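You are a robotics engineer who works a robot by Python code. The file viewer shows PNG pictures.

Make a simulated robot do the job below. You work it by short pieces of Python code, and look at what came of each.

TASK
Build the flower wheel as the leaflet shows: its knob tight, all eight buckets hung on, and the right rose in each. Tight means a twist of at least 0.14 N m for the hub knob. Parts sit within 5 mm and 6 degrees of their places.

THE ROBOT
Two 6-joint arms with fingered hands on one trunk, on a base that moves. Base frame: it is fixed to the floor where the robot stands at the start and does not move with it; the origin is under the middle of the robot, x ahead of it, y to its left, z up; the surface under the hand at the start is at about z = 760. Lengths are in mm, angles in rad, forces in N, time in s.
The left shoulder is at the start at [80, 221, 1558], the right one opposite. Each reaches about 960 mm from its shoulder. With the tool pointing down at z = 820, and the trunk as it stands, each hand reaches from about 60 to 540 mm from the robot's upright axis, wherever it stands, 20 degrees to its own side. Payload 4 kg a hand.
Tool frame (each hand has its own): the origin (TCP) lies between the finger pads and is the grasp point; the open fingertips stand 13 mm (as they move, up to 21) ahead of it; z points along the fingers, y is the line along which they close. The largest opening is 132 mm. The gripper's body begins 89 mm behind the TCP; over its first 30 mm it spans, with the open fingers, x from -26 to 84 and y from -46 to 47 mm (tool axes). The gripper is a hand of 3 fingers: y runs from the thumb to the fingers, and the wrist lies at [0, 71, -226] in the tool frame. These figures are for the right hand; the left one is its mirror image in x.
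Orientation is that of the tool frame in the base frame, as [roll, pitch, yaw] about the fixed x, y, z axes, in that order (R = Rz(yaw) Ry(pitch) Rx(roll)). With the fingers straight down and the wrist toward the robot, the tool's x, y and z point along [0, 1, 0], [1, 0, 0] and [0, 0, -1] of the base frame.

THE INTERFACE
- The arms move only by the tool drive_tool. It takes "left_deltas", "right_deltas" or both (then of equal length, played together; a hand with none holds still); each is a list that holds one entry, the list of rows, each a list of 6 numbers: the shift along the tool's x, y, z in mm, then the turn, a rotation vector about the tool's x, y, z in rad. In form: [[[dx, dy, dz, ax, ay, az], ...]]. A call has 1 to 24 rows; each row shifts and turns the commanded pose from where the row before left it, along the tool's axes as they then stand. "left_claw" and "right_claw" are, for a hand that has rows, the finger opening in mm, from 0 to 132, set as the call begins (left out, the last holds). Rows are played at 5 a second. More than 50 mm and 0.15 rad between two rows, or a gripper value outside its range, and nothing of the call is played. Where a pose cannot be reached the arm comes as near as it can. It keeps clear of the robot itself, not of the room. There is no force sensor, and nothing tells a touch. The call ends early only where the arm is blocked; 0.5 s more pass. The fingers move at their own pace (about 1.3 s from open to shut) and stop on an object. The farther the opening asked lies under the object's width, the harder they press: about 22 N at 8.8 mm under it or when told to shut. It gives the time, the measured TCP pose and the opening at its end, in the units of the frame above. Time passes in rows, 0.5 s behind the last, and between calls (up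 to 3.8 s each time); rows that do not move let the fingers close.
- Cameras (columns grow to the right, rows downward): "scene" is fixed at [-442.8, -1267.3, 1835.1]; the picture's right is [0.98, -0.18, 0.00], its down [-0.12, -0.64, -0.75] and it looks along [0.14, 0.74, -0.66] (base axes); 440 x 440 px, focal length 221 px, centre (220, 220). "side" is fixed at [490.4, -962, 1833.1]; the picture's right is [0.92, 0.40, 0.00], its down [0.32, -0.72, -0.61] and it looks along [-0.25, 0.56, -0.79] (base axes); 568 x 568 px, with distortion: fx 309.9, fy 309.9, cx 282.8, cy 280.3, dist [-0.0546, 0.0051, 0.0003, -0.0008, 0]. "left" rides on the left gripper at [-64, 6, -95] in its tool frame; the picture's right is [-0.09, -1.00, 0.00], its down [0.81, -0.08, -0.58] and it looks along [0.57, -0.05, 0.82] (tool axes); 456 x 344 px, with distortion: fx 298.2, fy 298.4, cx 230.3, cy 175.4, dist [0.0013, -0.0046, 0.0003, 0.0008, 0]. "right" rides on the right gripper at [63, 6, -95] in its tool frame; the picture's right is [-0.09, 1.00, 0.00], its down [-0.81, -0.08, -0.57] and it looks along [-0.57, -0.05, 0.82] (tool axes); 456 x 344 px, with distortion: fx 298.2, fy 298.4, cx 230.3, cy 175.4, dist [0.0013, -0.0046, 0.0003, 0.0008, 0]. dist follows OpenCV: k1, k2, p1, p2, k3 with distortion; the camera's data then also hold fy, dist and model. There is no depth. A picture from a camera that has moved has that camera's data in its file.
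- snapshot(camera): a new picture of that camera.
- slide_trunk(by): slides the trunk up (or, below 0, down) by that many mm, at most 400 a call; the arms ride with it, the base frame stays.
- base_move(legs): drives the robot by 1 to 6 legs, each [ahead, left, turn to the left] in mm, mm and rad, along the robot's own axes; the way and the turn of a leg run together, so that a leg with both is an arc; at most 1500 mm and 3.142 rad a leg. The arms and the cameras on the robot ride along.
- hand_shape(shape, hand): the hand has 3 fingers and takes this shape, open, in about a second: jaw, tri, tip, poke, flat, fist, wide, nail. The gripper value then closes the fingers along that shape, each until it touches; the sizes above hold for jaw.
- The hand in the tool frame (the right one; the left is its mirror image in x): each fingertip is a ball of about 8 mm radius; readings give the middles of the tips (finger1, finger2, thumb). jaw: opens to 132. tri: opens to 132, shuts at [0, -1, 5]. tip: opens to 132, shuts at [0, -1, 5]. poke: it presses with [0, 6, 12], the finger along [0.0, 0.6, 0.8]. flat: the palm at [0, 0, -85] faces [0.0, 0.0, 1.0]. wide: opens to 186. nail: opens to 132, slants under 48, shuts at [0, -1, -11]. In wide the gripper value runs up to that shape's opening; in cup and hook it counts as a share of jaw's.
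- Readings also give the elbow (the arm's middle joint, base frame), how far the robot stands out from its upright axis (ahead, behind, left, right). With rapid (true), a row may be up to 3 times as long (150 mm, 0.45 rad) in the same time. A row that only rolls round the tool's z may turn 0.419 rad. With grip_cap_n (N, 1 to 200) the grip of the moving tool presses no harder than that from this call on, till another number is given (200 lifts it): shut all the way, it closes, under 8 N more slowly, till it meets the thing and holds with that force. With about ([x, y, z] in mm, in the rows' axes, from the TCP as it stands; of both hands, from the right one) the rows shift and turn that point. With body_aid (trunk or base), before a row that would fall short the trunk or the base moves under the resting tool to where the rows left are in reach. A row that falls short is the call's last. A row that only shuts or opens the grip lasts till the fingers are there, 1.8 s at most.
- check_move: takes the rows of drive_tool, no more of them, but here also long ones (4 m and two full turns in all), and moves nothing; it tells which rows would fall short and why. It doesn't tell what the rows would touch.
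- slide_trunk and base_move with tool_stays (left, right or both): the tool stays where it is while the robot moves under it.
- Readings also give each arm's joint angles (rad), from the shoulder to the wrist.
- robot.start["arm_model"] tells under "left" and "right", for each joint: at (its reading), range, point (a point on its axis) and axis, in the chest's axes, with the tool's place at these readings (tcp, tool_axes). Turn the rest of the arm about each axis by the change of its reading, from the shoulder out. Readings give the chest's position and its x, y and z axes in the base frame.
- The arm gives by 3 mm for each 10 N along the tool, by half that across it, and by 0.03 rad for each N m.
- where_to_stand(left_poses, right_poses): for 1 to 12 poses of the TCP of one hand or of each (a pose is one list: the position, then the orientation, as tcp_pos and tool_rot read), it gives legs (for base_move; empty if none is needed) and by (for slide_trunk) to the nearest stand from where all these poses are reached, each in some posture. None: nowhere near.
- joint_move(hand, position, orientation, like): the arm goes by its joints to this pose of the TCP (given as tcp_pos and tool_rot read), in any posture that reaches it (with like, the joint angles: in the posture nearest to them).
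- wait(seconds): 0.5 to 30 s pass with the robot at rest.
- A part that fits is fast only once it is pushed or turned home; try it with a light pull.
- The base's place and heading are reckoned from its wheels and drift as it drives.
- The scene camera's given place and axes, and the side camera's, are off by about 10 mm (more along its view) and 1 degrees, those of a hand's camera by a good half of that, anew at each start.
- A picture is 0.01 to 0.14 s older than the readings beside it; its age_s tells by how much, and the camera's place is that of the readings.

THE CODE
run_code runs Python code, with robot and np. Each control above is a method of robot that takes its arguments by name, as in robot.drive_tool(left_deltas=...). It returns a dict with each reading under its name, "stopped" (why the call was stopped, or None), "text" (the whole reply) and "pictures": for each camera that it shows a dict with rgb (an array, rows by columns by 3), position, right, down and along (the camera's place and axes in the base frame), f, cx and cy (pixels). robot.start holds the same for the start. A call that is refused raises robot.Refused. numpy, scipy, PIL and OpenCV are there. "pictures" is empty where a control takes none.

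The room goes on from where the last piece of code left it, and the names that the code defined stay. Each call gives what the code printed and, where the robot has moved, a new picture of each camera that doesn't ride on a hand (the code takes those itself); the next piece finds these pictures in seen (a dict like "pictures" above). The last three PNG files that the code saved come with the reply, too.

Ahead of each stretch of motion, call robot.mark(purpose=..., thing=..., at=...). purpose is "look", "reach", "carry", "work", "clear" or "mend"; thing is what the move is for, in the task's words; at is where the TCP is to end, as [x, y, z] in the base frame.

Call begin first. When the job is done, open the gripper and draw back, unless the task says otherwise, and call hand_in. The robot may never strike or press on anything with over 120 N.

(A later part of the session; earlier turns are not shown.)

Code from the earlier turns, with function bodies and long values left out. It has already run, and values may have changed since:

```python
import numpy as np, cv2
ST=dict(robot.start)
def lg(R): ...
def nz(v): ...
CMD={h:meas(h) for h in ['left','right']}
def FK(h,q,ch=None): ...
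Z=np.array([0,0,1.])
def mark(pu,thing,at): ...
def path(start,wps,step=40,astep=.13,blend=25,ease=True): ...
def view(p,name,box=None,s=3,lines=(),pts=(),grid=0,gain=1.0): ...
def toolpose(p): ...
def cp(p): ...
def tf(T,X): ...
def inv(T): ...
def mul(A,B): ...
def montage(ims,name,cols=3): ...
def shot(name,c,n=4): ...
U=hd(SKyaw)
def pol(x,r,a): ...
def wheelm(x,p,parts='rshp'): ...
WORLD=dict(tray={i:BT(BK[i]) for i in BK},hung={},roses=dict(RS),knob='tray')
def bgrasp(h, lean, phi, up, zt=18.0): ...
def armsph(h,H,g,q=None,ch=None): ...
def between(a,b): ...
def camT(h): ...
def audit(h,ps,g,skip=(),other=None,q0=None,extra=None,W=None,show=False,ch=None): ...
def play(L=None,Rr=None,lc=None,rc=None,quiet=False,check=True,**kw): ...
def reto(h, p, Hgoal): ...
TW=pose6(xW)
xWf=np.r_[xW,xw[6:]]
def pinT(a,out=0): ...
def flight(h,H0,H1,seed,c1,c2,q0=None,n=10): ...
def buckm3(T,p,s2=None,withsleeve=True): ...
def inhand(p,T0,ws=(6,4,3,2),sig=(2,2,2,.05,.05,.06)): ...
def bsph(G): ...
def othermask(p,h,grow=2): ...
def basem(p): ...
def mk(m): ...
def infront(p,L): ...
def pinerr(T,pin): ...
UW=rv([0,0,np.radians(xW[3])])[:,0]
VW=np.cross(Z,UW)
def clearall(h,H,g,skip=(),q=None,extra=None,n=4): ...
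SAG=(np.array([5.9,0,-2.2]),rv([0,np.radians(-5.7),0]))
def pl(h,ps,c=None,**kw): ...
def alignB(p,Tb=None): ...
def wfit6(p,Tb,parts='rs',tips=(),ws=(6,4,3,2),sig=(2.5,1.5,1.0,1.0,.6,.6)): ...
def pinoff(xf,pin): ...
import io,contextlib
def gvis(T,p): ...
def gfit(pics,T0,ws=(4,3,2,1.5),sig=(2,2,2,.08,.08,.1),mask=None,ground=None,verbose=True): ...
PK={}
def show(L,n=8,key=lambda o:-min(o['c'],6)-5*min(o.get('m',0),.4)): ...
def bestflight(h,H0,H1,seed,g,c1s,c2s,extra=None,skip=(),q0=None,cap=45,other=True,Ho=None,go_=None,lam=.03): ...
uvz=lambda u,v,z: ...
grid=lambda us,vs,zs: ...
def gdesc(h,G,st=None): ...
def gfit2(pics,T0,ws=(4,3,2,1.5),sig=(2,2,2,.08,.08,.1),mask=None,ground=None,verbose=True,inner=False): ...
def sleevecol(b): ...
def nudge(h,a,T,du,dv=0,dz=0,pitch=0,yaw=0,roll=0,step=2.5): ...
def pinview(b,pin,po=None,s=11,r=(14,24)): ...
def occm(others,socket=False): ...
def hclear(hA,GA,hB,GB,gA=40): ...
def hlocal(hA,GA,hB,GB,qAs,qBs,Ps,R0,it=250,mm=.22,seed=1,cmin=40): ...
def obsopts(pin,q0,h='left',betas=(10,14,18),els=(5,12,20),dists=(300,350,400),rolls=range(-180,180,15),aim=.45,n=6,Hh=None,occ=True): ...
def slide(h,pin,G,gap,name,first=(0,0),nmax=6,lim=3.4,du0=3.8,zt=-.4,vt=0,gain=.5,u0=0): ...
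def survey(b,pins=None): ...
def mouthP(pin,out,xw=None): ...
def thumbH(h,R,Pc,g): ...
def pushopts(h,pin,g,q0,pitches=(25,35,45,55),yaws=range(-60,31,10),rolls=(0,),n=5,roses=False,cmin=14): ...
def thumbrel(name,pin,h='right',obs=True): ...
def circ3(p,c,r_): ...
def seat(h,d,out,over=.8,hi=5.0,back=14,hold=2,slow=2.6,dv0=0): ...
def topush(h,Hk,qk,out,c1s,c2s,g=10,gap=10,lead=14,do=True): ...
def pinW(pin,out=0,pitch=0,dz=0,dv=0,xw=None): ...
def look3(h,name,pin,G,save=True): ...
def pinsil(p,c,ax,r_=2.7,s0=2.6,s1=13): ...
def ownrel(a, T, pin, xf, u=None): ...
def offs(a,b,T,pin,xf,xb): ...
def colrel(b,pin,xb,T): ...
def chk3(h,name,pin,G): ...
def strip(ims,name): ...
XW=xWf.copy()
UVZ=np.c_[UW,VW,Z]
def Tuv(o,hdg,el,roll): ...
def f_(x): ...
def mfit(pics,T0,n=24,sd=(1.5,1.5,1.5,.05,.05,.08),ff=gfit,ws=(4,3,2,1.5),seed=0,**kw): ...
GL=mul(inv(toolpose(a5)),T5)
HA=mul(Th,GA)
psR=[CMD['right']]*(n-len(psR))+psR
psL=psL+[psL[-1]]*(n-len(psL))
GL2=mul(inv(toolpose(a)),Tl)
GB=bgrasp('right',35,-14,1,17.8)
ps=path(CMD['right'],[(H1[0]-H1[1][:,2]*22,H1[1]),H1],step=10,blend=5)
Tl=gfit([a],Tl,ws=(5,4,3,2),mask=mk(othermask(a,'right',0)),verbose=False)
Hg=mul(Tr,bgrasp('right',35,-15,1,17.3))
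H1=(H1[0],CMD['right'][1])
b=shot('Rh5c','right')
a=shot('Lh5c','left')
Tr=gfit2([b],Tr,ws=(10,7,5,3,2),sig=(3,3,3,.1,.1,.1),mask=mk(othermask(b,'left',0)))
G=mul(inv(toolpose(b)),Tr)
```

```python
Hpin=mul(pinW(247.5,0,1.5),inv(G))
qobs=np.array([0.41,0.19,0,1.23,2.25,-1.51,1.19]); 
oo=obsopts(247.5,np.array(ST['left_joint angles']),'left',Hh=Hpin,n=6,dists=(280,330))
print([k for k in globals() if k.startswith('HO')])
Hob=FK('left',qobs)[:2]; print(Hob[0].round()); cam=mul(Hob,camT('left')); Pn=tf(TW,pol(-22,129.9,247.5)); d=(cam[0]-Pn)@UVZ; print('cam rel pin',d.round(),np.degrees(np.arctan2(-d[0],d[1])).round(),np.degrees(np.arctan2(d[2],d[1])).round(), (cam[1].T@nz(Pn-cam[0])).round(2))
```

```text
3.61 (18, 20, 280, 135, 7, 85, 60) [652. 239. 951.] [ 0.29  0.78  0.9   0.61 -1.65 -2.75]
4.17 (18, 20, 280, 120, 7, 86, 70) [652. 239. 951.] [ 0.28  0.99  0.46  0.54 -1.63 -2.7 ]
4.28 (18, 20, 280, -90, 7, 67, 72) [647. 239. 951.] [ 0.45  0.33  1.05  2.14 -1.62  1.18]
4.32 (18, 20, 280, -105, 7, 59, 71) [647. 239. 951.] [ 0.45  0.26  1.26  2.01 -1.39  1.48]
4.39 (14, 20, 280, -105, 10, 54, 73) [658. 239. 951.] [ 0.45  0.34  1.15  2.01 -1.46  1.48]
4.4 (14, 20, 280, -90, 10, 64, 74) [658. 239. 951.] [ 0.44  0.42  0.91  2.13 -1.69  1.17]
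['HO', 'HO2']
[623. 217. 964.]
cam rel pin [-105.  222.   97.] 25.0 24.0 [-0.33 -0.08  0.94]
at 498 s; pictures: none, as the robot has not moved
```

```python
for o_ in sorted(PK[2,'left'],key=lambda o:-o['c'])[:0]: pass
show([o_ for o_ in PK[2,'left'] if o_['up']==1],6)
Hob,qob=oo[5][8],oo[5][9]
p0,R0_=CMD['left']; B1=(p0-R0_[:,2]*38,R0_)
c1,c2=bestflight('left',B1,Hob,qob,100,[-R0_[:,2]*d+Z*z for d in (20,50) for z in (0,30)],grid((-40,-90),(0,40),(0,)),other=False)
psL=[CMD['left']]*2+path(CMD['left'],[B1],step=14,ease=False); n1=len(psL)
psL2=path(B1,flight('left',B1,Hob,qob,c1,c2),step=36,astep=.142)
Q=audit('left',psL,58); QL=audit('left',psL2,110,q0=Q[-1])
seed=np.array([-0.64,0.3,0,1.4,-0.1,-0.84,2.45]); Hs=mul(pinW(247.5,25,1.5,-.5),inv(G)); H1=(Hs[0]-UW*11,Hs[1]); H2=(Hs[0]-UW*32+Z*1,Hs[1])
c1,c2=bestflight('right',CMD['right'],H2,seed,42,grid((0,-40),(0,40),(0,-20)),grid((-30,-60,-90),(0,-20),(0,30)),extra=bsph(G),other=False)
psR=path(CMD['right'],flight('right',CMD['right'],H2,seed,c1,c2)+[H1],step=30,astep=.125,blend=12)+[(Hs[0]-UW*d,Hs[1]) for d in (7,4,1.7,0)]
print(len(psL2),len(psR))
n=max(len(psL2),len(psR)+2); psR=[CMD['right']]*(n-len(psR))+psR; psL2=psL2+[psL2[-1]]*(n-len(psL2))
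Q=audit('right',psR,42,extra=bsph(G),other=psL2,show=True)
```

```text
{'up': 1, 'lean': 110, 'phi': -120, 'zt': 10, 'sk': 0, 'c': 17.4, 'k': 'table', 'm': 0.45} hd -30 pitch 58 [-0.89 -0.01  1.6   2.39  1.55  2.37]
    {'up': 1, 'lean': 110, 'phi': -120, 'zt': 10, 'sk': 0, 'c': 17.4, 'k': 'table', 'm': 0.45} hd -30 pitch 58 [-0.89 -0.01  1.6  -0.76 -1.55 -0.77]
    {'up': 1, 'lean': 110, 'phi': -120, 'zt': 14, 'sk': 0, 'c': 14.3, 'k': 'table', 'm': 0.46} hd -30 pitch 58 [-0.89 -0.01  1.6   2.38  1.55  2.38]
    {'up': 1, 'lean': 110, 'phi': -120, 'zt': 14, 'sk': 0, 'c': 14.3, 'k': 'table', 'm': 0.46} hd -30 pitch 58 [-0.89 -0.01  1.6  -0.76 -1.55 -0.76]
    {'up': 1, 'lean': 150, 'phi': -90, 'zt': 10, 'sk': 0, 'c': 6.9, 'k': 'table', 'm': 0.4} hd -137 pitch 65 [-0.6   0.26  1.37 -0.27 -1.61 -1.76]
    {'up': 1, 'lean': 90, 'phi': -130, 'zt': 10, 'sk': 0, 'c': 13.0, 'k': 'table', 'm': 0.39} hd -11 pitch 39 [-1.06 -0.01  1.43 -1.04 -1.61 -0.28]
[(array([-14.,  14.,  -1.]), array([-40.,   0.,   0.]), np.float64(92.4), 262, np.float64(0.15)), (array([-14.,  14.,  29.]), array([-40.,   0.,   0.]), np.float64(94.6), 265, np.float64(0.15))]
left n 5 ikerr 0.000 margin 0.66 step 0.04 clear 73 table @4 hands 17 elbow 39 q [ 0.13 -0.29  1.91  0.82 -1.15 -1.43]
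left n 25 ikerr 0.000 margin 0.31 step 0.12 clear 60 table @1 hands 35 elbow 30 q [ 0.44  0.42  0.91  2.13 -1.69  1.17]
[(array([0., 0., 0.]), array([-60., -20.,  30.]), np.float64(50.0), 146, np.float64(0.22)), (array([  0.,   0., -20.]), array([-60., -20.,  30.]), np.float64(50.3), 148, np.float64(0.22))]
25 20
0 [502.  21. 902.] [-0.15 -0.19  1.84  1.32 -0.58  2.79] 46 h337.5 20 68
1 [502.  21. 902.] [-0.15 -0.19  1.84  1.32 -0.58  2.79] 46 h337.5 25 68
2 [502.  21. 902.] [-0.15 -0.19  1.84  1.32 -0.58  2.79] 46 h337.5 30 68
3 [502.  21. 902.] [-0.15 -0.19  1.84  1.32 -0.58  2.79] 46 h337.5 31 68
4 [502.  21. 902.] [-0.15 -0.19  1.84  1.32 -0.58  2.79] 46 h337.5 34 68
5 [502.  22. 902.] [-0.16 -0.18  1.87  1.25 -0.59  2.79] 48 h337.5 37 69
6 [502.  24. 901.] [-0.18 -0.17  1.9   1.15 -0.62  2.78] 42 h337.5 41 71
7 [504.  29. 899.] [-0.21 -0.16  1.92  1.04 -0.64  2.77] 38 h337.5 44 74
8 [505.  35. 897.] [-0.25 -0.14  1.93  0.93 -0.66  2.77] 36 h337.5 46 77
9 [507.  42. 893.] [-0.3  -0.12  1.94  0.82 -0.68  2.76] 37 h337.5 41 81
10 [510.  51. 889.] [-0.35 -0.09  1.94  0.71 -0.71  2.75] 39 h22.5 39 85
11 [515.  60. 884.] [-0.4  -0.06  1.92  0.59 -0.73  2.75] 38 h22.5 39 88
12 [519.  70. 879.] [-0.46 -0.03  1.9   0.48 -0.76  2.74] 44 h22.5 35 91
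13 [525.  80. 873.] [-0.51  0.01  1.87  0.37 -0.78  2.73] 55 h22.5 31 94
14 [533.  89. 866.] [-0.57  0.06  1.82  0.25 -0.81  2.72] 57 h292.5 28 96
15 [541.  97. 860.] [-0.62  0.1   1.76  0.14 -0.83  2.72] 60 h292.5 34 98
16 [550. 104. 853.] [-0.66  0.15  1.69  0.02 -0.85  2.71] 64 h292.5 40 101
17 [561. 109. 847.] [-0.7   0.2   1.61 -0.09 -0.88  2.7 ] 54 wheel 41 103
18 [572. 112. 841.] [-0.73  0.26  1.52 -0.19 -0.9   2.7 ] 44 wheel 48 107
19 [589. 111. 836.] [-0.73  0.32  1.42 -0.25 -0.9   2.68] 28 wheel 58 115
20 [600. 108. 836.] [-0.71  0.34  1.39 -0.23 -0.89  2.66] 16 wheel 68 121
21 [604. 107. 836.] [-0.7   0.34  1.38 -0.23 -0.88  2.65] 12 wheel 78 123
22 [607. 106. 836.] [-0.7   0.35  1.38 -0.22 -0.88  2.64] 9 wheel 79 124
23 [609. 105. 836.] [-0.7   0.35  1.37 -0.22 -0.88  2.64] 7 wheel 78 125
24 [611. 105. 836.] [-0.69  0.35  1.37 -0.22 -0.88  2.64] 5 wheel 77 126
right n 25 ikerr 0.000 margin 0.21 step 0.12 clear 5 wheel @24 hands 20 elbow 68 q [-0.69  0.35  1.37 -0.22 -0.88  2.64]
at 498 s; pictures: none, as the robot has not moved
```

```python
full=[CMD['left']]*2+path(CMD['left'],[B1]+flight('left',B1,Hob,qob,-R0_[:,2]*50+VW*30,uvz(-40,0,0)),step=22,astep=.142,blend=8,ease=True)
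print(len(full)); k=14
Q=audit('left',full[:k],58,show=False); Q2=audit('left',full[k:],132,q0=Q[-1])
mark('clear','bucket',full[k-1][0]); pl('left',full[:k],58)
b=shot('Rh5d','right'); Tr=gfit2([b],Tr,ws=(8,6,4,3,2),sig=(3,3,3,.1,.1,.1)); G=mul(inv(toolpose(b)),Tr); gdesc('right',G)
T_=inhand(b,Tr,ws=(8,6,4,3,2)); G=mul(inv(toolpose(b)),T_); gdesc('right',G)
view(b,'/tmp/h5d.png',s=2,lines=buckm3(T_,b))
```

```text
29
left n 14 ikerr 0.000 margin 0.65 step 0.12 clear 69 table @5 hands 17 elbow 20 q [ 0.32 -0.29  1.82  1.32 -1.36 -0.44]
left n 15 ikerr 0.000 margin 0.31 step 0.12 clear 63 wheel @12 hands 62 elbow 36 q [ 0.44  0.42  0.91  2.13 -1.69  1.17]
left t 501.8 pos [517.5 157.6 915.2] err [-0.962 -0.494  1.411] rot err [-0.001 -0.001 -0.   ] gap 57.2 q [ 0.326 -0.293  0.     1.827  1.321 -1.363 -0.442]
Rh5d cam-tool minus cmd [-0.1 -0.6  1.3] [ 3.9 -3.5 -1.4]
fit [ 0.131 -0.5    0.173  0.004 -0.005  0.017] 
 sd [0.095 0.188 0.063 0.005 0.003 0.009] [('Rh5d', 85, 0.3)]
lean 34.2 phi -15.4 skew 0.3 tips z [21.3  9.8 17.6] az [ -84. -123.   76.] pen [1.3 1.1 1.7]
fit [0.03  0.542 0.015 0.001 0.003 0.001] 
 sd [0.102 0.176 0.062 0.005 0.003 0.009] [('Rh5d', 92, 0.27)]
lean 34.3 phi -15.5 skew 0.3 tips z [21.9 10.3 18.1] az [ -84. -123.   76.] pen [1.5 1.2 1.9]
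at 502 s; pictures: scene, side, h5d.png
```

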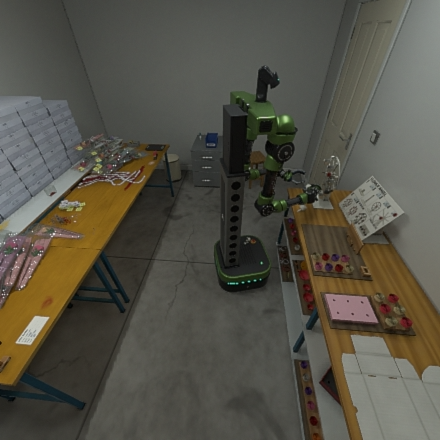

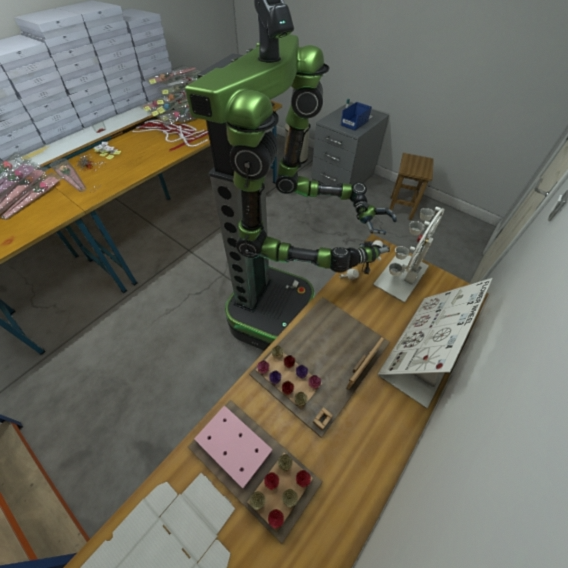

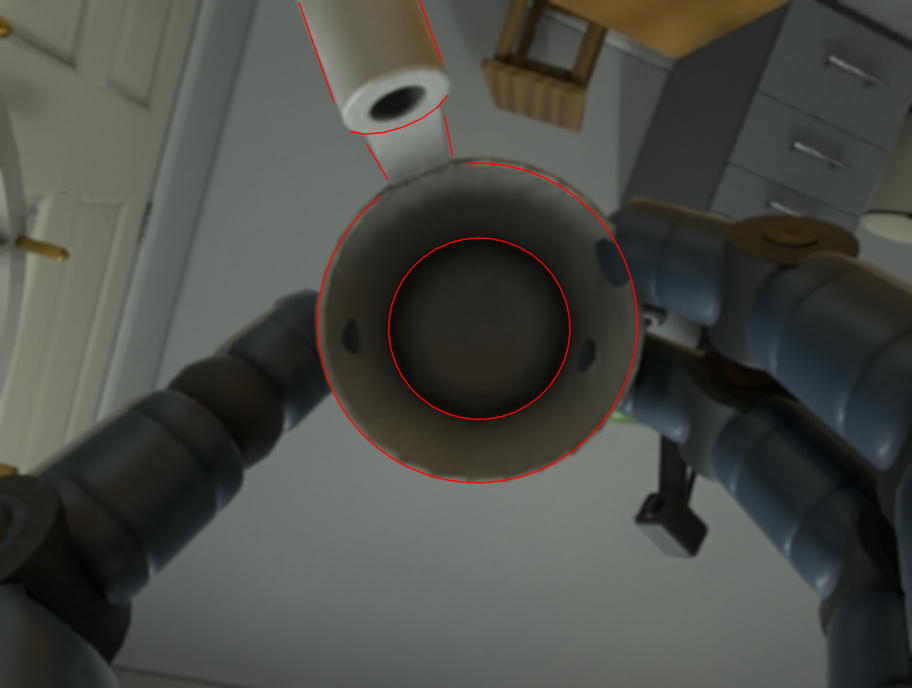

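```python
Hs=mul(pinW(247.5,25,.7,-1.5),inv(G)); H1=(Hs[0]-UW*11,Hs[1]); H2=(Hs[0]-UW*32+Z*1,Hs[1])
psR=path(CMD['right'],flight('right',CMD['right'],H2,seed,c1,c2)+[H1],step=30,astep=.13,blend=12)+[(Hs[0]-UW*d,Hs[1]) for d in (7,4,1.7,0)]
psL2=path(CMD['left'],full[k:][1::2]+[Hob],step=30,astep=.135,blend=8)
n=max(len(psL2),len(psR)+2); psR=[CMD['right']]*(n-len(psR))+psR; psL2=psL2+[psL2[-1]]*(n-len(psL2)); print(n)
Q=audit('right',psR,42,extra=bsph(G),other=psL2); Q2=audit('left',psL2,132,other=psR)
print(min(between(armsph('left',A,132,qa_),(tf(B,bsph(G)[:,:3]),bsph(G)[:,3])) for A,B,qa_ in zip(psL2,psR,Q2)))
mark('mend','bucket',Hs[0]); play(psL2,psR,132,None)
colrel.du=0
a,b,T,G,xf,xb=look3('right','i247a',247.5,G)
xw,L_=survey(b)
```

```text
22
right n 22 ikerr 0.000 margin 0.21 step 0.12 clear 5 wheel @21 hands 75 elbow 68 q [-0.7   0.36  1.35 -0.26 -0.87  2.67]
left n 22 ikerr 0.000 margin 0.31 step 0.12 clear 63 wheel @13 hands 60 elbow 34 q [ 0.44  0.42  0.91  2.13 -1.69  1.17]
50.19205857354591
left t 507.4 pos [656.2 239.3 951. ] err [-1.505 -0.169  0.268] rot err [-0.002 -0.002  0.002] gap 131.4 q [ 0.445  0.398  0.     0.956  2.131 -1.686  1.183]
right t 507.4 pos [610.2 105.6 835.5] err [-1.231  1.143  0.931] rot err [-0.003  0.001 -0.004] gap 41.3 q [-0.71   0.346  0.     1.374 -0.269 -0.883  2.681]
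lean 32.9 phi -15.8 skew 0.5 tips z [23.1  9.9 16.9] az [ -84. -126.   75.] pen [1.5 1.7 0.6]
sleeve (array([-26.78,  -0.69,  -0.32]), array([-0.3, -0.7, -0.5])) | pin own [0. 0. 0.] 0 | pin obs [0.96 0.64 1.71] 248 | high (-1.52, array([-0.36,  0.93])) wheel [ 0.03  1.26 -0.53]
wheel [-0.65 -1.89  0.68  0.03  1.26 -0.53]
112.5 out 0.8 sag -5.4 swing -1.9 yaw -0.5 dz 0.7 sd [0.41 0.38 0.52 1.31 0.23] 55
67.5 out 0.5 sag -5.0 swing 2.4 yaw 0.1 dz 1.0 sd [0.47 0.54 0.63 1.36 0.42] 65
337.5 out -0.1 sag -4.6 swing 5.0 yaw -0.3 dz 0.5 sd [0.31 0.45 0.72 1.37 0.29] 114
292.5 out 0.2 sag -5.9 swing -0.6 yaw -0.0 dz 0.8 sd [0.24 0.44 0.45 1.13 0.27] 102
22.5 out 0.8 sag -6.0 swing -2.2 yaw 0.5 dz 0.6 sd [0.32 0.42 0.83 1.39 0.27] 81
at 507 s; pictures: scene, side
```

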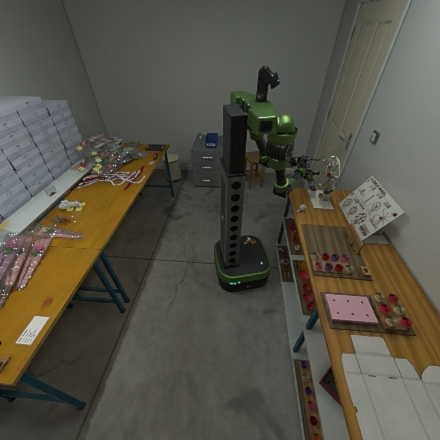

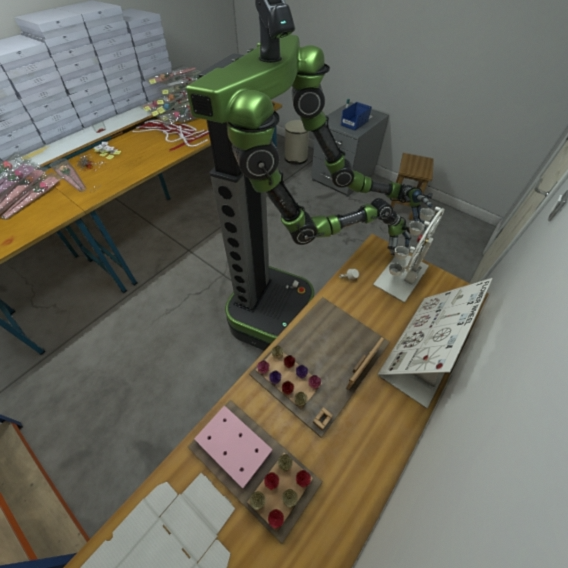

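View /tmp/li247a.png

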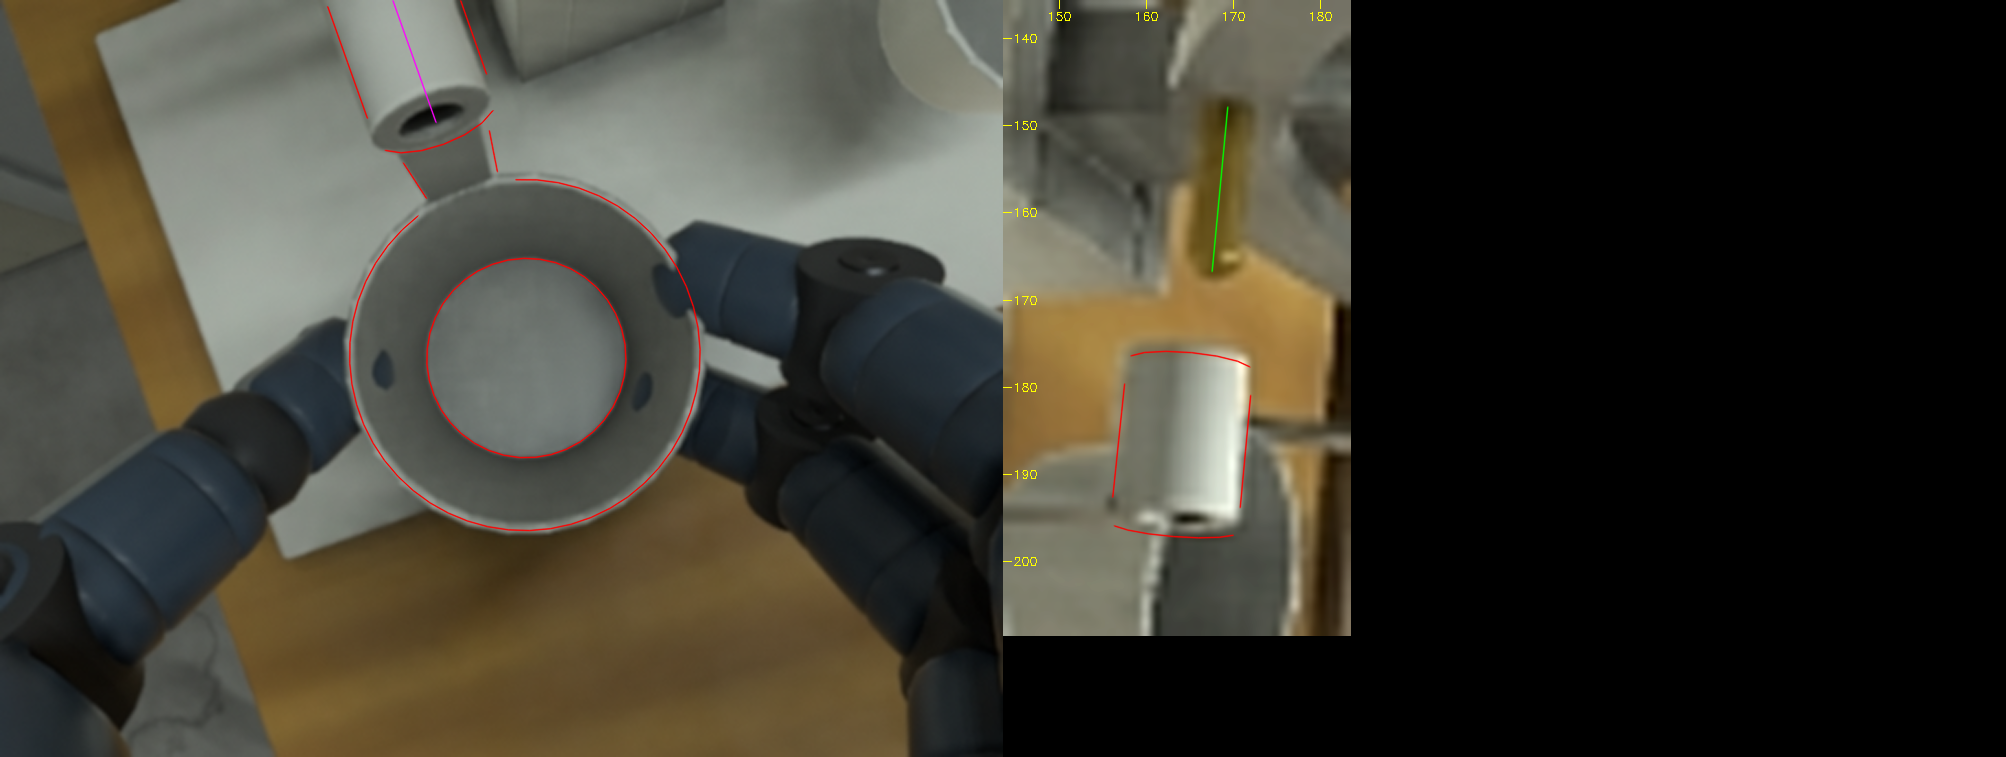

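```python
view(b,'/tmp/o247a.png',s=3.2,lines=[(l,(0,255,0)) for l in infront(b,wheelm(xb,b,'rsp'))]+L_)
print(pinoff(XW,247.5),(XW-xWf)[:6].round(2))
```

```text
[0.54 1.35 0.17] [-0.5  -0.3  -0.5   0.    0.85 -0.45]
at 507 s; pictures: o247a.png
```

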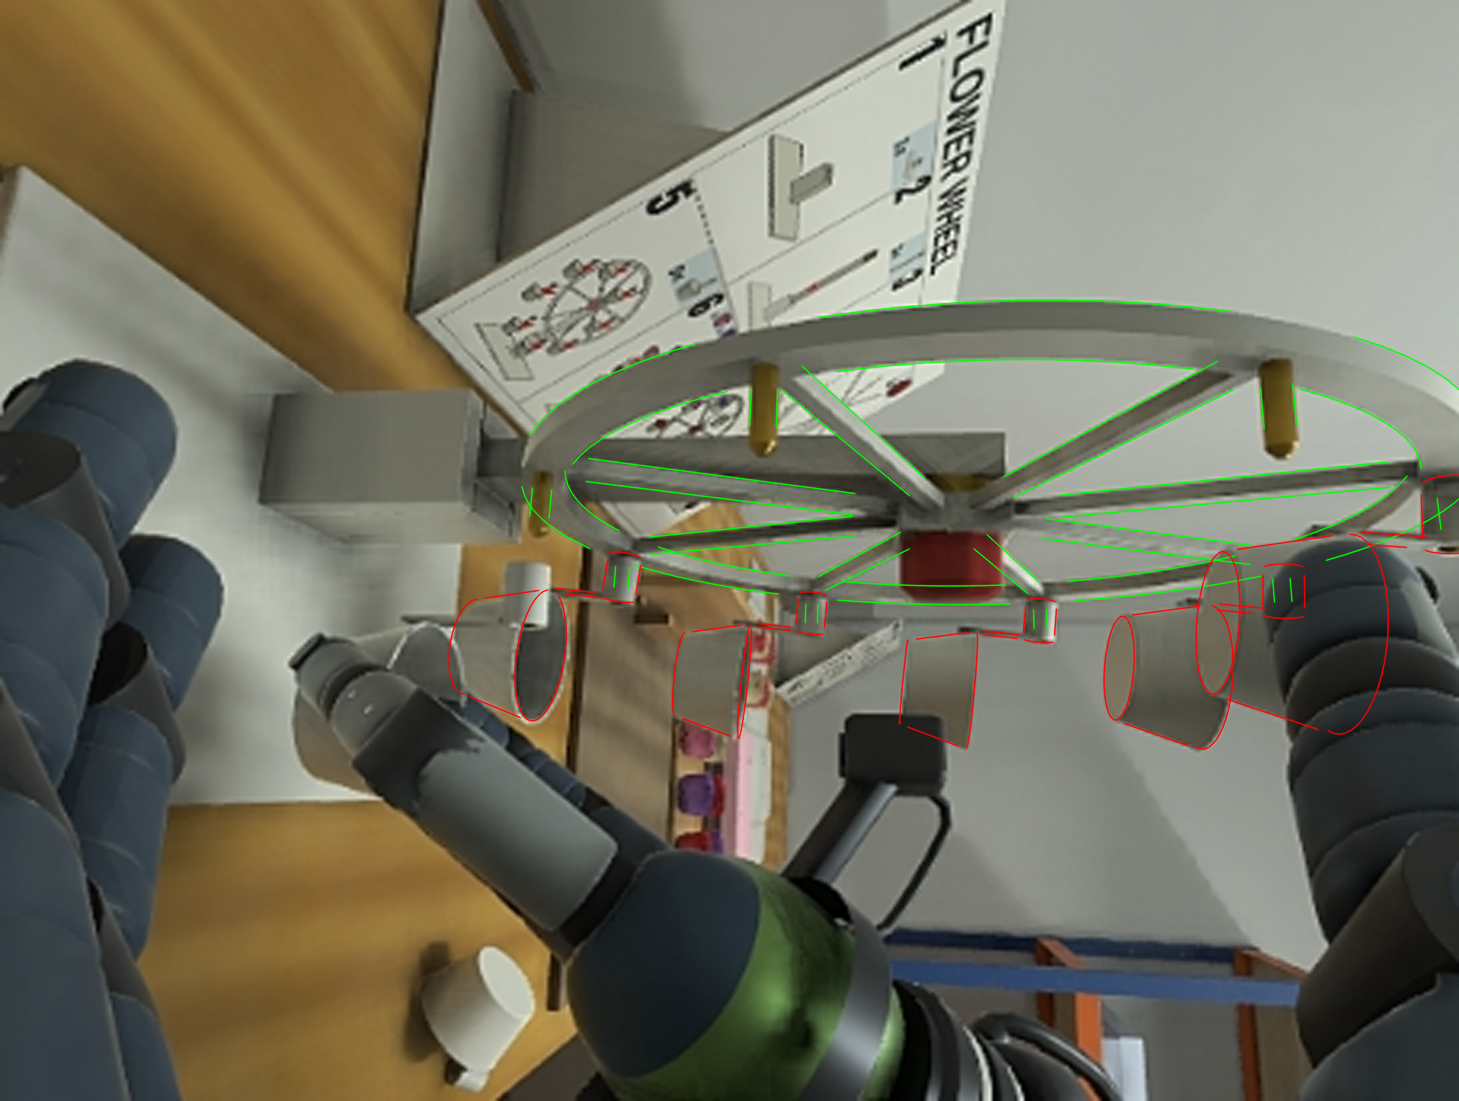

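```python
import copy
def rel3(a,b,G,pin,name):
    a2=copy.deepcopy(a); b2=copy.deepcopy(b); a2['name']+='x'; b2['name']+='x'
    T=mul(toolpose(a2),G); alignB(a2,T); alignB(b2,T)
    print('shift own',((cp(a2)[0]-cp(a)[0])@UVZ).round(1),'obs',((cp(b2)[0]-cp(b)[0])@UVZ).round(1))
    with contextlib.redirect_stdout(io.StringIO()):
        T=inhand(a2,mul(toolpose(a2),G),ws=(6,4,3,2)); xb=wfit6(b2,T,parts='rsp',ws=(6,4,3,2,1.5))
    print('sleeve',pinerr(T,pin),'pin',pinoff(xb,pin),'hub',((xb-xWf)[:3]@UVZ).round(1),(xb-xWf)[3:6].round(2),'high',colrel(b2,pin,xb,T),colrel.x.round(1))
    montage([view(a2,None,s=2,lines=[(l,(0,255,0)) for l in infront(a2,basem(a2))]+buckm3(T,a2)),view(b2,None,s=2,lines=[(l,(0,255,0)) for l in infront(b2,basem(b2)+wheelm(xb,b2,'rsp'))])],name,2)
    return a2,b2,T,xb
try: a2,b2,T2,xb2=rel3(a,b,G,247.5,'/tmp/r247a.png')
except Exception as e:
    import traceback; traceback.print_exc()
```

```text
 align Ri247ax [-0.03  0.77  0.64] [ 0.7 -0.3  0.6] sd [0.32 0.39 0.29] n 45
 align Li247ax [-0.01  1.36  0.05] [0.2 1.  0.2] sd [0.53 0.43 0.53] n 82
shift own [0. 0. 0.] obs [0. 0. 0.]
sleeve (array([-26.78,  -0.67,  -0.31]), array([-0.3, -0.7, -0.4])) pin [0.96 0.64 1.71] hub [-0.1 -2.   0.7] [ 0.03  1.26 -0.53] high (-1.52, array([-0.36,  0.93])) [-0.2  0.8]
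at 507 s; pictures: r247a.png
```

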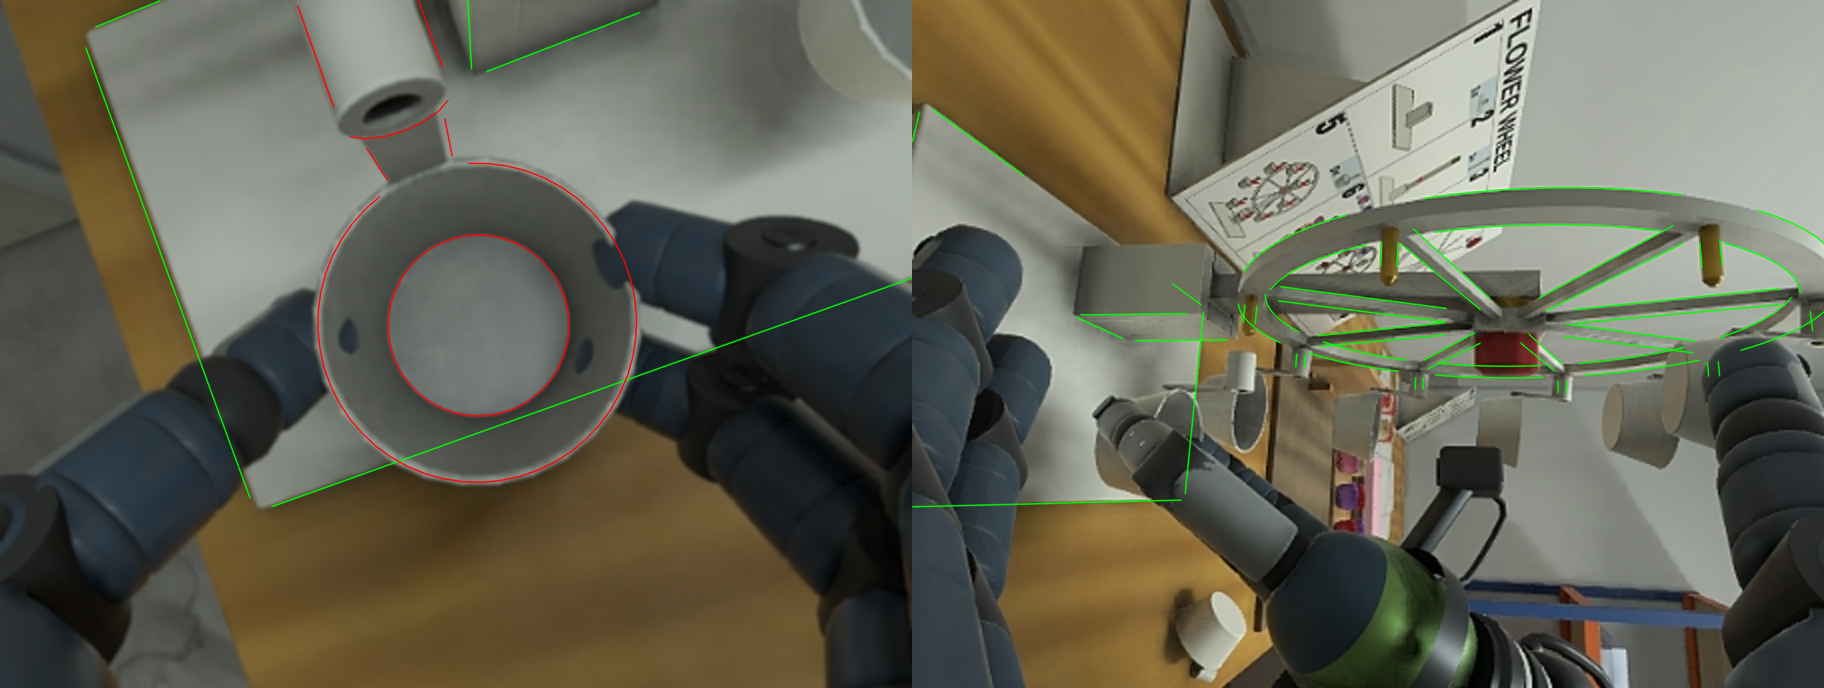

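```python
def rel3(a,b,G,pin):
    T=mul(toolpose(a),G); alignB(a,T); alignB(b,T)
    with contextlib.redirect_stdout(io.StringIO()):
        T=inhand(a,mul(toolpose(a),G),ws=(6,4,3,2)); xb=wfit6(b,T,parts='rsp',ws=(6,4,3,2,1.5))
    print('sleeve',pinerr(T,pin),'pin',pinoff(xb,pin),'hub',((xb-xWf)[:3]@UVZ).round(1),(xb-xWf)[3:6].round(2),'high',colrel(b,pin,xb,T),colrel.x.round(1))
    return T,xb
T,xb=rel3(a,b,G,247.5)
```

```text
 align Ri247a [-0.03  0.77  0.64] [ 0.7 -0.3  0.6] sd [0.32 0.39 0.29] n 45
 align Li247a [-0.01  1.36  0.05] [0.2 1.  0.2] sd [0.53 0.43 0.53] n 82
sleeve (array([-27.01,   0.13,   0.32]), array([-0.2, -0.7, -0.4])) pin [0.56 1.91 1.71] hub [-0.4 -0.7  0.7] [ 0.04  1.26 -0.47] high (-1.52, array([-0.36,  0.93])) [-1.   0.7]
at 507 s; pictures: none, as the robot has not moved
```

```python
nudge('right',a,T,5.5,1.75,2.0,pitch=1.3,yaw=0)
a,b,T,G,xf,xb=look3('right','i247b',247.5,G,save=False); T,xb=rel3(a,b,G,247.5)
strip([view(a,None,s=1.6,lines=buckm3(T,a)),pinview(b,247.5,s=11)],'/tmp/i247b.png')
```

```text
lean 33.0 phi -15.8 skew 0.4 tips z [23.2 10.  17. ] az [ -84. -126.   75.] pen [1.5 1.7 0.7]
sleeve (array([-18.52,   2.7 ,   3.34]), array([-0.3,  0.7, -0.4])) | pin own [0. 0. 0.] 0 | pin obs [1.01 0.76 1.73] 241 | high (0.73, array([-0.35,  0.93])) wheel [ 0.03  1.27 -0.52]
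 align Ri247b [-1.18 -0.55 -0.22] [-0.3  0.7  0.5] sd [0.32 0.38 0.26] n 54
 align Li247b [-0.04  1.28  0.08] [ 0.3  1.1 -0. ] sd [0.52 0.44 0.53] n 86
sleeve (array([-19.55,   1.85,   3.1 ]), array([-0.3,  0.7, -0.3])) pin [0.54 1.91 1.73] hub [-0.4 -0.7  0.7] [ 0.02  1.27 -0.46] high (0.7, array([-0.35,  0.93])) [-0.8  0.5]
at 508 s; pictures: scene, side, i247b.png
```

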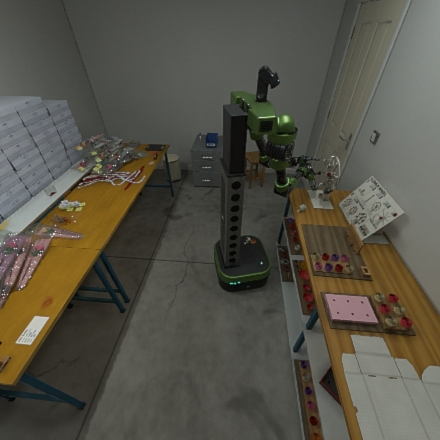

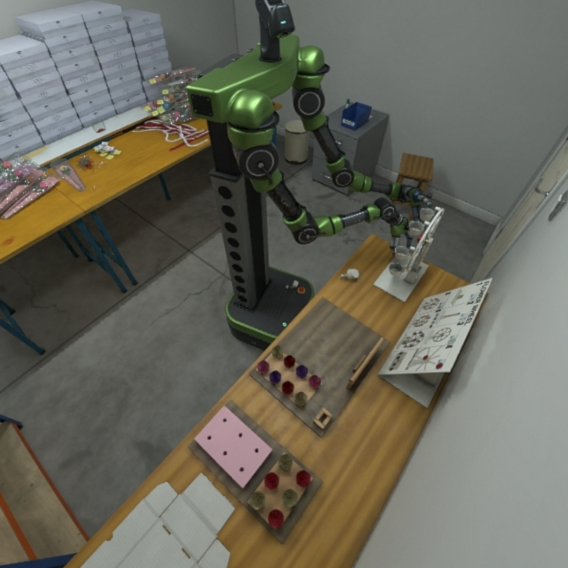

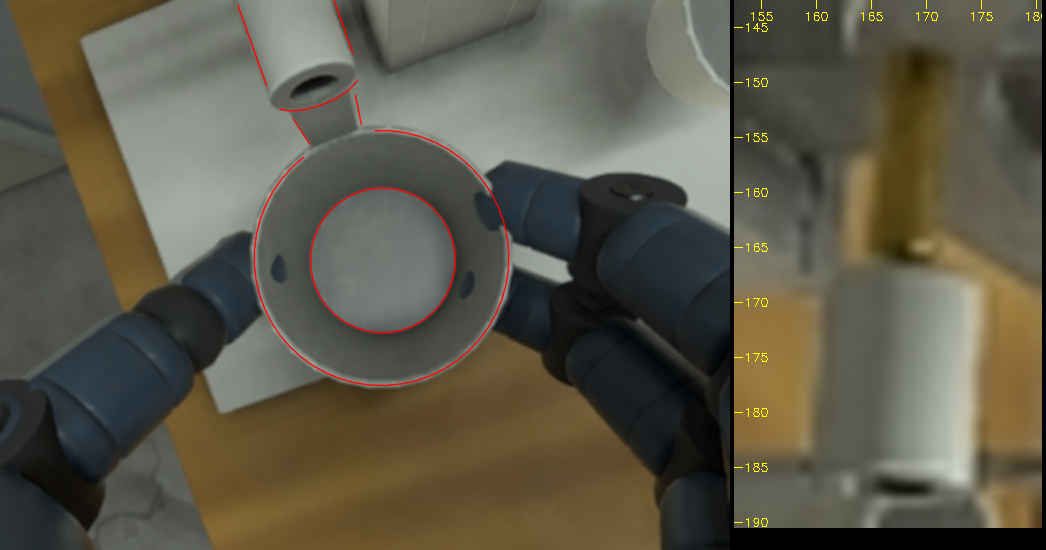

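```python
H0=CMD['right']; P=H0[0]; R_=H0[1]
ps=[(P+uvz(.6,0,-1.1),R_),(P+uvz(2.6,0,-1.1),R_),(P+uvz(4.6,0,-1.1),R_),(P+uvz(6,0,-1.1),R_)]
mark('work','bucket',ps[-1][0]); pl('right',ps,quiet=True)
a,b,T,G,po,gap,cr,ims=chk3('right','i247c',247.5,G); strip(ims,'/tmp/i247c.png')
```

```text
lean 31.9 phi -16.1 skew 0.6 tips z [23.1 10.2 16.9] az [ -84. -126.   75.] pen [1.5 1.8 0.6]
   sleeve [-16.4    3.31   1.37] [-0.4 -0.3 -0.3] pin [1.2  0.99 1.51] gap 14.8 high -0.22 wheel [-0.14  1.1  -0.57]
at 510 s; pictures: scene, side, i247c.png
```

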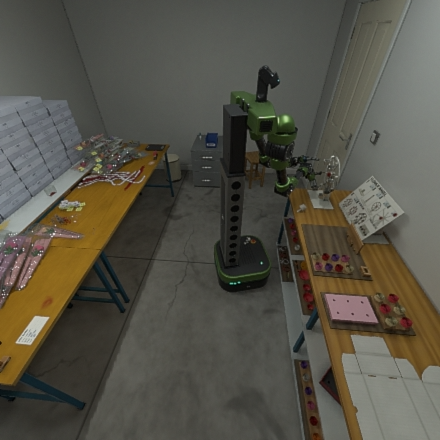

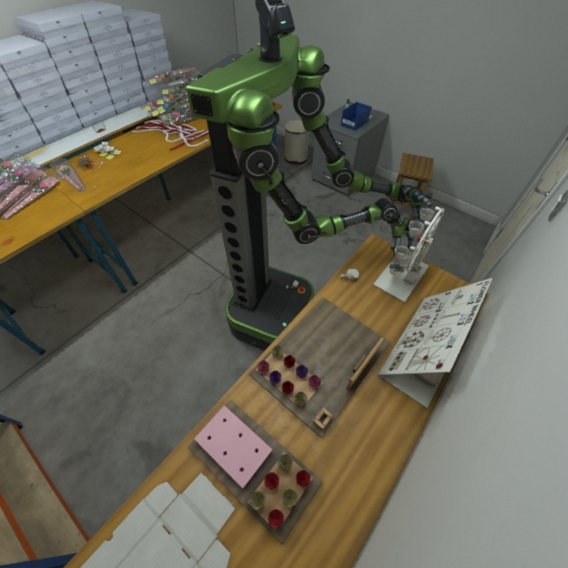

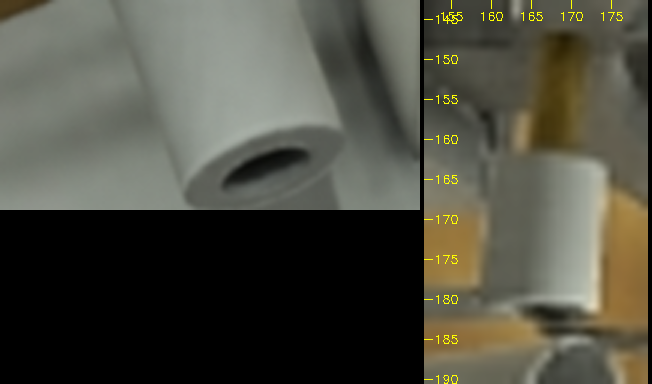

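```python
nudge('right',a,T,5,-.2,0,pitch=.6,step=2.2)
a,b,T,G,po,gap,cr,ims=chk3('right','i247d',247.5,G); strip(ims,'/tmp/i247d.png')
```

```text
lean 31.9 phi -15.9 skew 0.5 tips z [23.  10.2 17. ] az [ -84. -126.   75.] pen [1.5 1.7 0.7]
   sleeve [-10.51   2.35   1.55] [-0.6  0.2 -0.2] pin [1.09 1.01 1.44] gap 11.6 high -0.45 wheel [-0.07  0.97 -0.56]
at 511 s; pictures: scene, side, i247d.png
```

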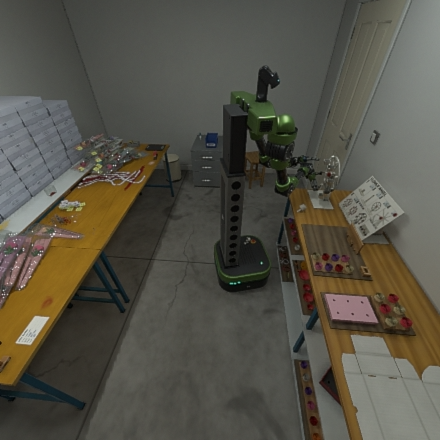

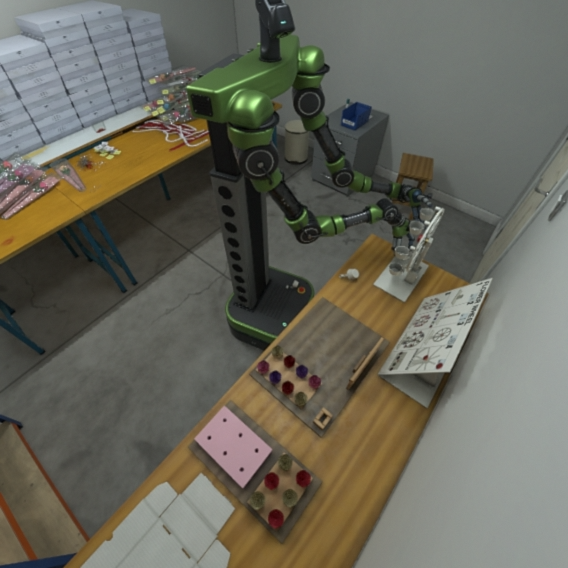

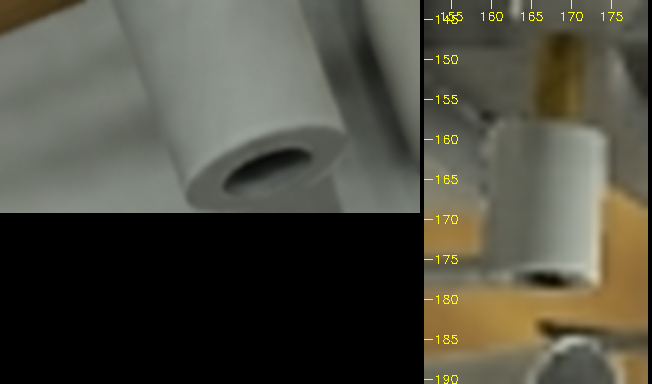

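```python
nudge('right',a,T,6,0,.2,pitch=0,step=2.2)
a,b,T,G,po,gap,cr,ims=chk3('right','i247e',247.5,G); strip(ims,'/tmp/i247e.png')
```

```text
lean 31.7 phi -16.3 skew 0.4 tips z [22.9 10.2 17. ] az [ -85. -127.   75.] pen [1.4 1.7 0.7]
   sleeve [-3.07  2.05  0.95] [-0.8  0.   0.2] pin [1.12 0.62 1.56] gap 5.1 high -0.33 wheel [-0.05  1.09 -0.57]
at 512 s; pictures: scene, side, i247e.png
```

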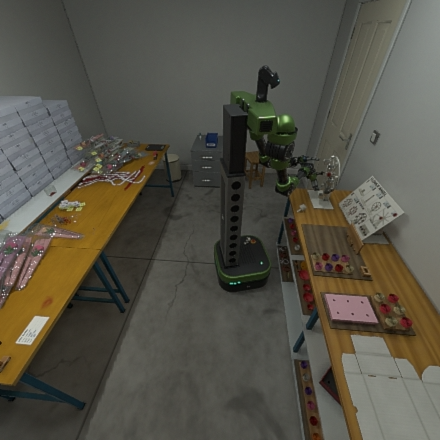

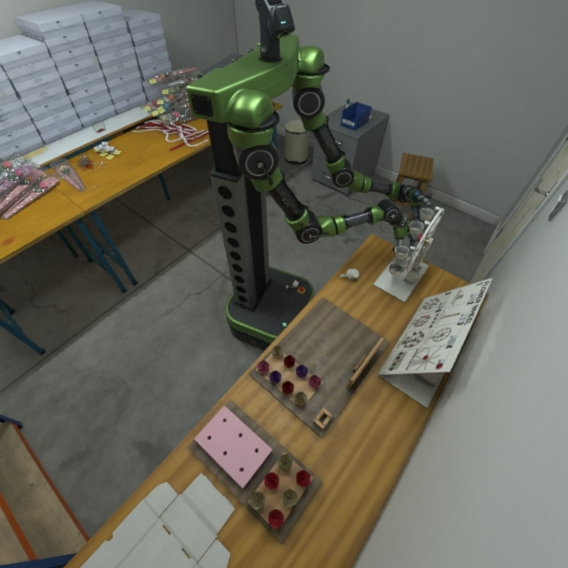

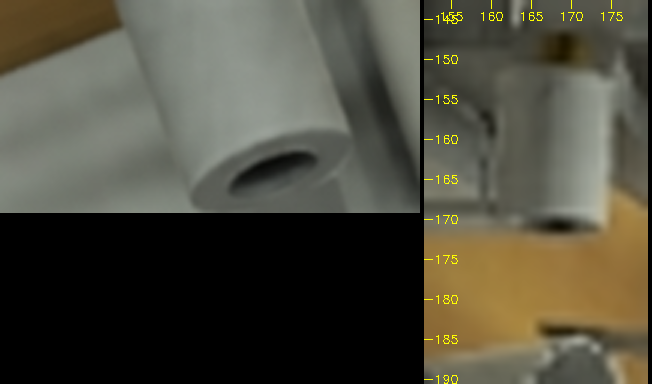

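```python
nudge('right',a,T,5.6,0,0,pitch=-2.5,step=2.0)
a,b,T,G,po,gap,cr,ims=chk3('right','i247f',247.5,G); strip(ims,'/tmp/i247f.png')
H0=CMD['right']; z=H0[1][:,2]; H1=(H0[0]-z*16-U*1,H0[1]); H2=(H0[0]-z*32-U*45,H0[1])
print([clearall('right',H,60,n=2) for H in (H0,H1,H2)])
```

```text
lean 30.9 phi -15.2 skew 0.2 tips z [22.4 10.  16.9] az [ -84. -126.   76.] pen [1.3 1.6 0.6]
   sleeve [1.33 3.36 3.09] [-1.2 -3.  -0.6] pin [2.22 1.16 1.64] gap 0.5 high -0.67 wheel [-0.55  0.98 -0.37]
[[('wheel', 23.5, [66.0, -2.0, -103.0]), ('h292.5', 26.1, [12.0, 44.0, -10.0])], [('knob', 31.0, [66.0, 14.0, -103.0]), ('wheel', 32.6, [66.0, -2.0, -103.0])], [('h292.5', 61.7, [12.0, 38.0, 4.0]), ('h112.5', 64.7, [66.0, -2.0, -103.0])]]
at 513 s; pictures: scene, side, i247f.png
```

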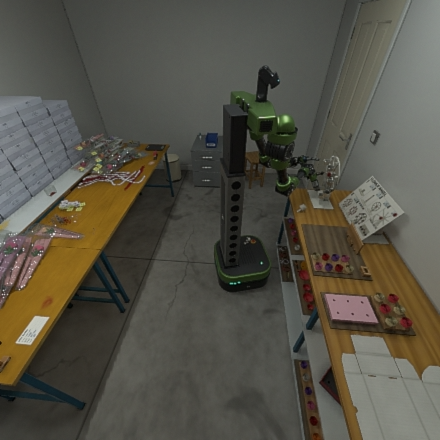

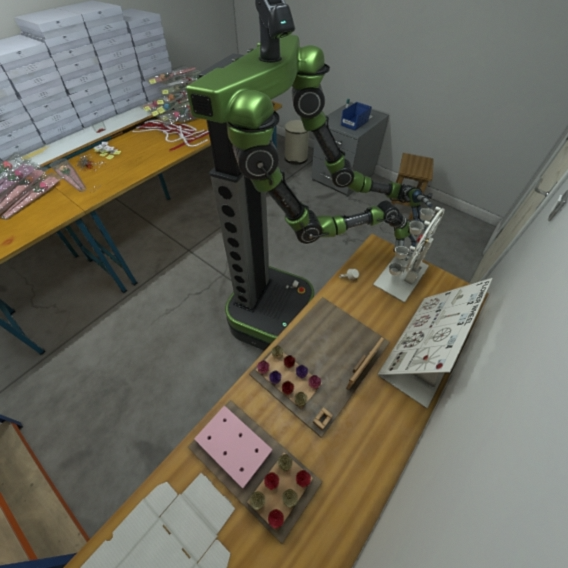

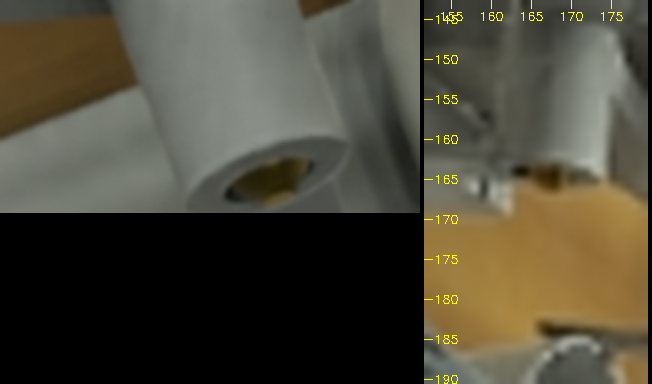

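```python
H0=(CMD['right'][0]-UW*.8,CMD['right'][1]); z=H0[1][:,2]; H1=(H0[0]-z*16-U*1,H0[1]); H2=(H0[0]-z*32-U*45,H0[1])
mark('clear','bucket',H2[0]); pl('right',[H0]*3+path(H0,[H1,H2],step=20,blend=6,ease=False),60)
WORLD['hung'][247.5]=mul(pinT(247.5),SAG)
b=shot('L247g','left'); a=shot('R247g','right'); xw,L_=survey(b)
view(b,'/tmp/o247g.png',box=(100,90,456,260),s=4.4,lines=[]); view(a,'/tmp/a247g.png',s=1.6)
```

```text
right t 515.8 pos [578.2 120.4 862.8] err [-1.597  0.447  1.047] rot err [-0.002  0.004 -0.004] gap 59.4 q [-0.775  0.314  0.     1.494 -0.316 -0.983  2.724]
L247g cam-tool minus cmd [-2.  -3.4  1.1] [-1.7 -0.6  2.8]
R247g cam-tool minus cmd [ 0.3 -0.2 -0.2] [-2.9  4.6 -0.4]
wheel [-0.41 -1.4   0.65  0.02  1.1  -0.58]
112.5 out 1.2 sag -5.6 swing -3.3 yaw -0.3 dz 0.8 sd [0.32 0.32 0.46 1.23 0.23] 53
67.5 out 1.4 sag -5.6 swing 2.6 yaw -0.1 dz 1.1 sd [0.47 0.54 0.56 1.36 0.41] 65
337.5 out 2.3 sag -6.8 swing 3.7 yaw 0.2 dz 0.6 sd [0.26 0.41 0.51 1.36 0.26] 108
292.5 out 1.9 sag -6.4 swing -0.8 yaw -0.1 dz 0.8 sd [0.26 0.4  0.46 1.08 0.26] 101
22.5 out 1.6 sag -6.4 swing -3.3 yaw 0.4 dz 0.7 sd [0.26 0.36 0.8  1.37 0.25] 95
247.5 out 0.5 sag -6.3 swing 0.6 yaw 2.4 dz 0.6 sd [0.19 0.31 0.37 0.7  0.24] 108
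at 516 s; pictures: scene, side, o247g.png, a247g.png
```

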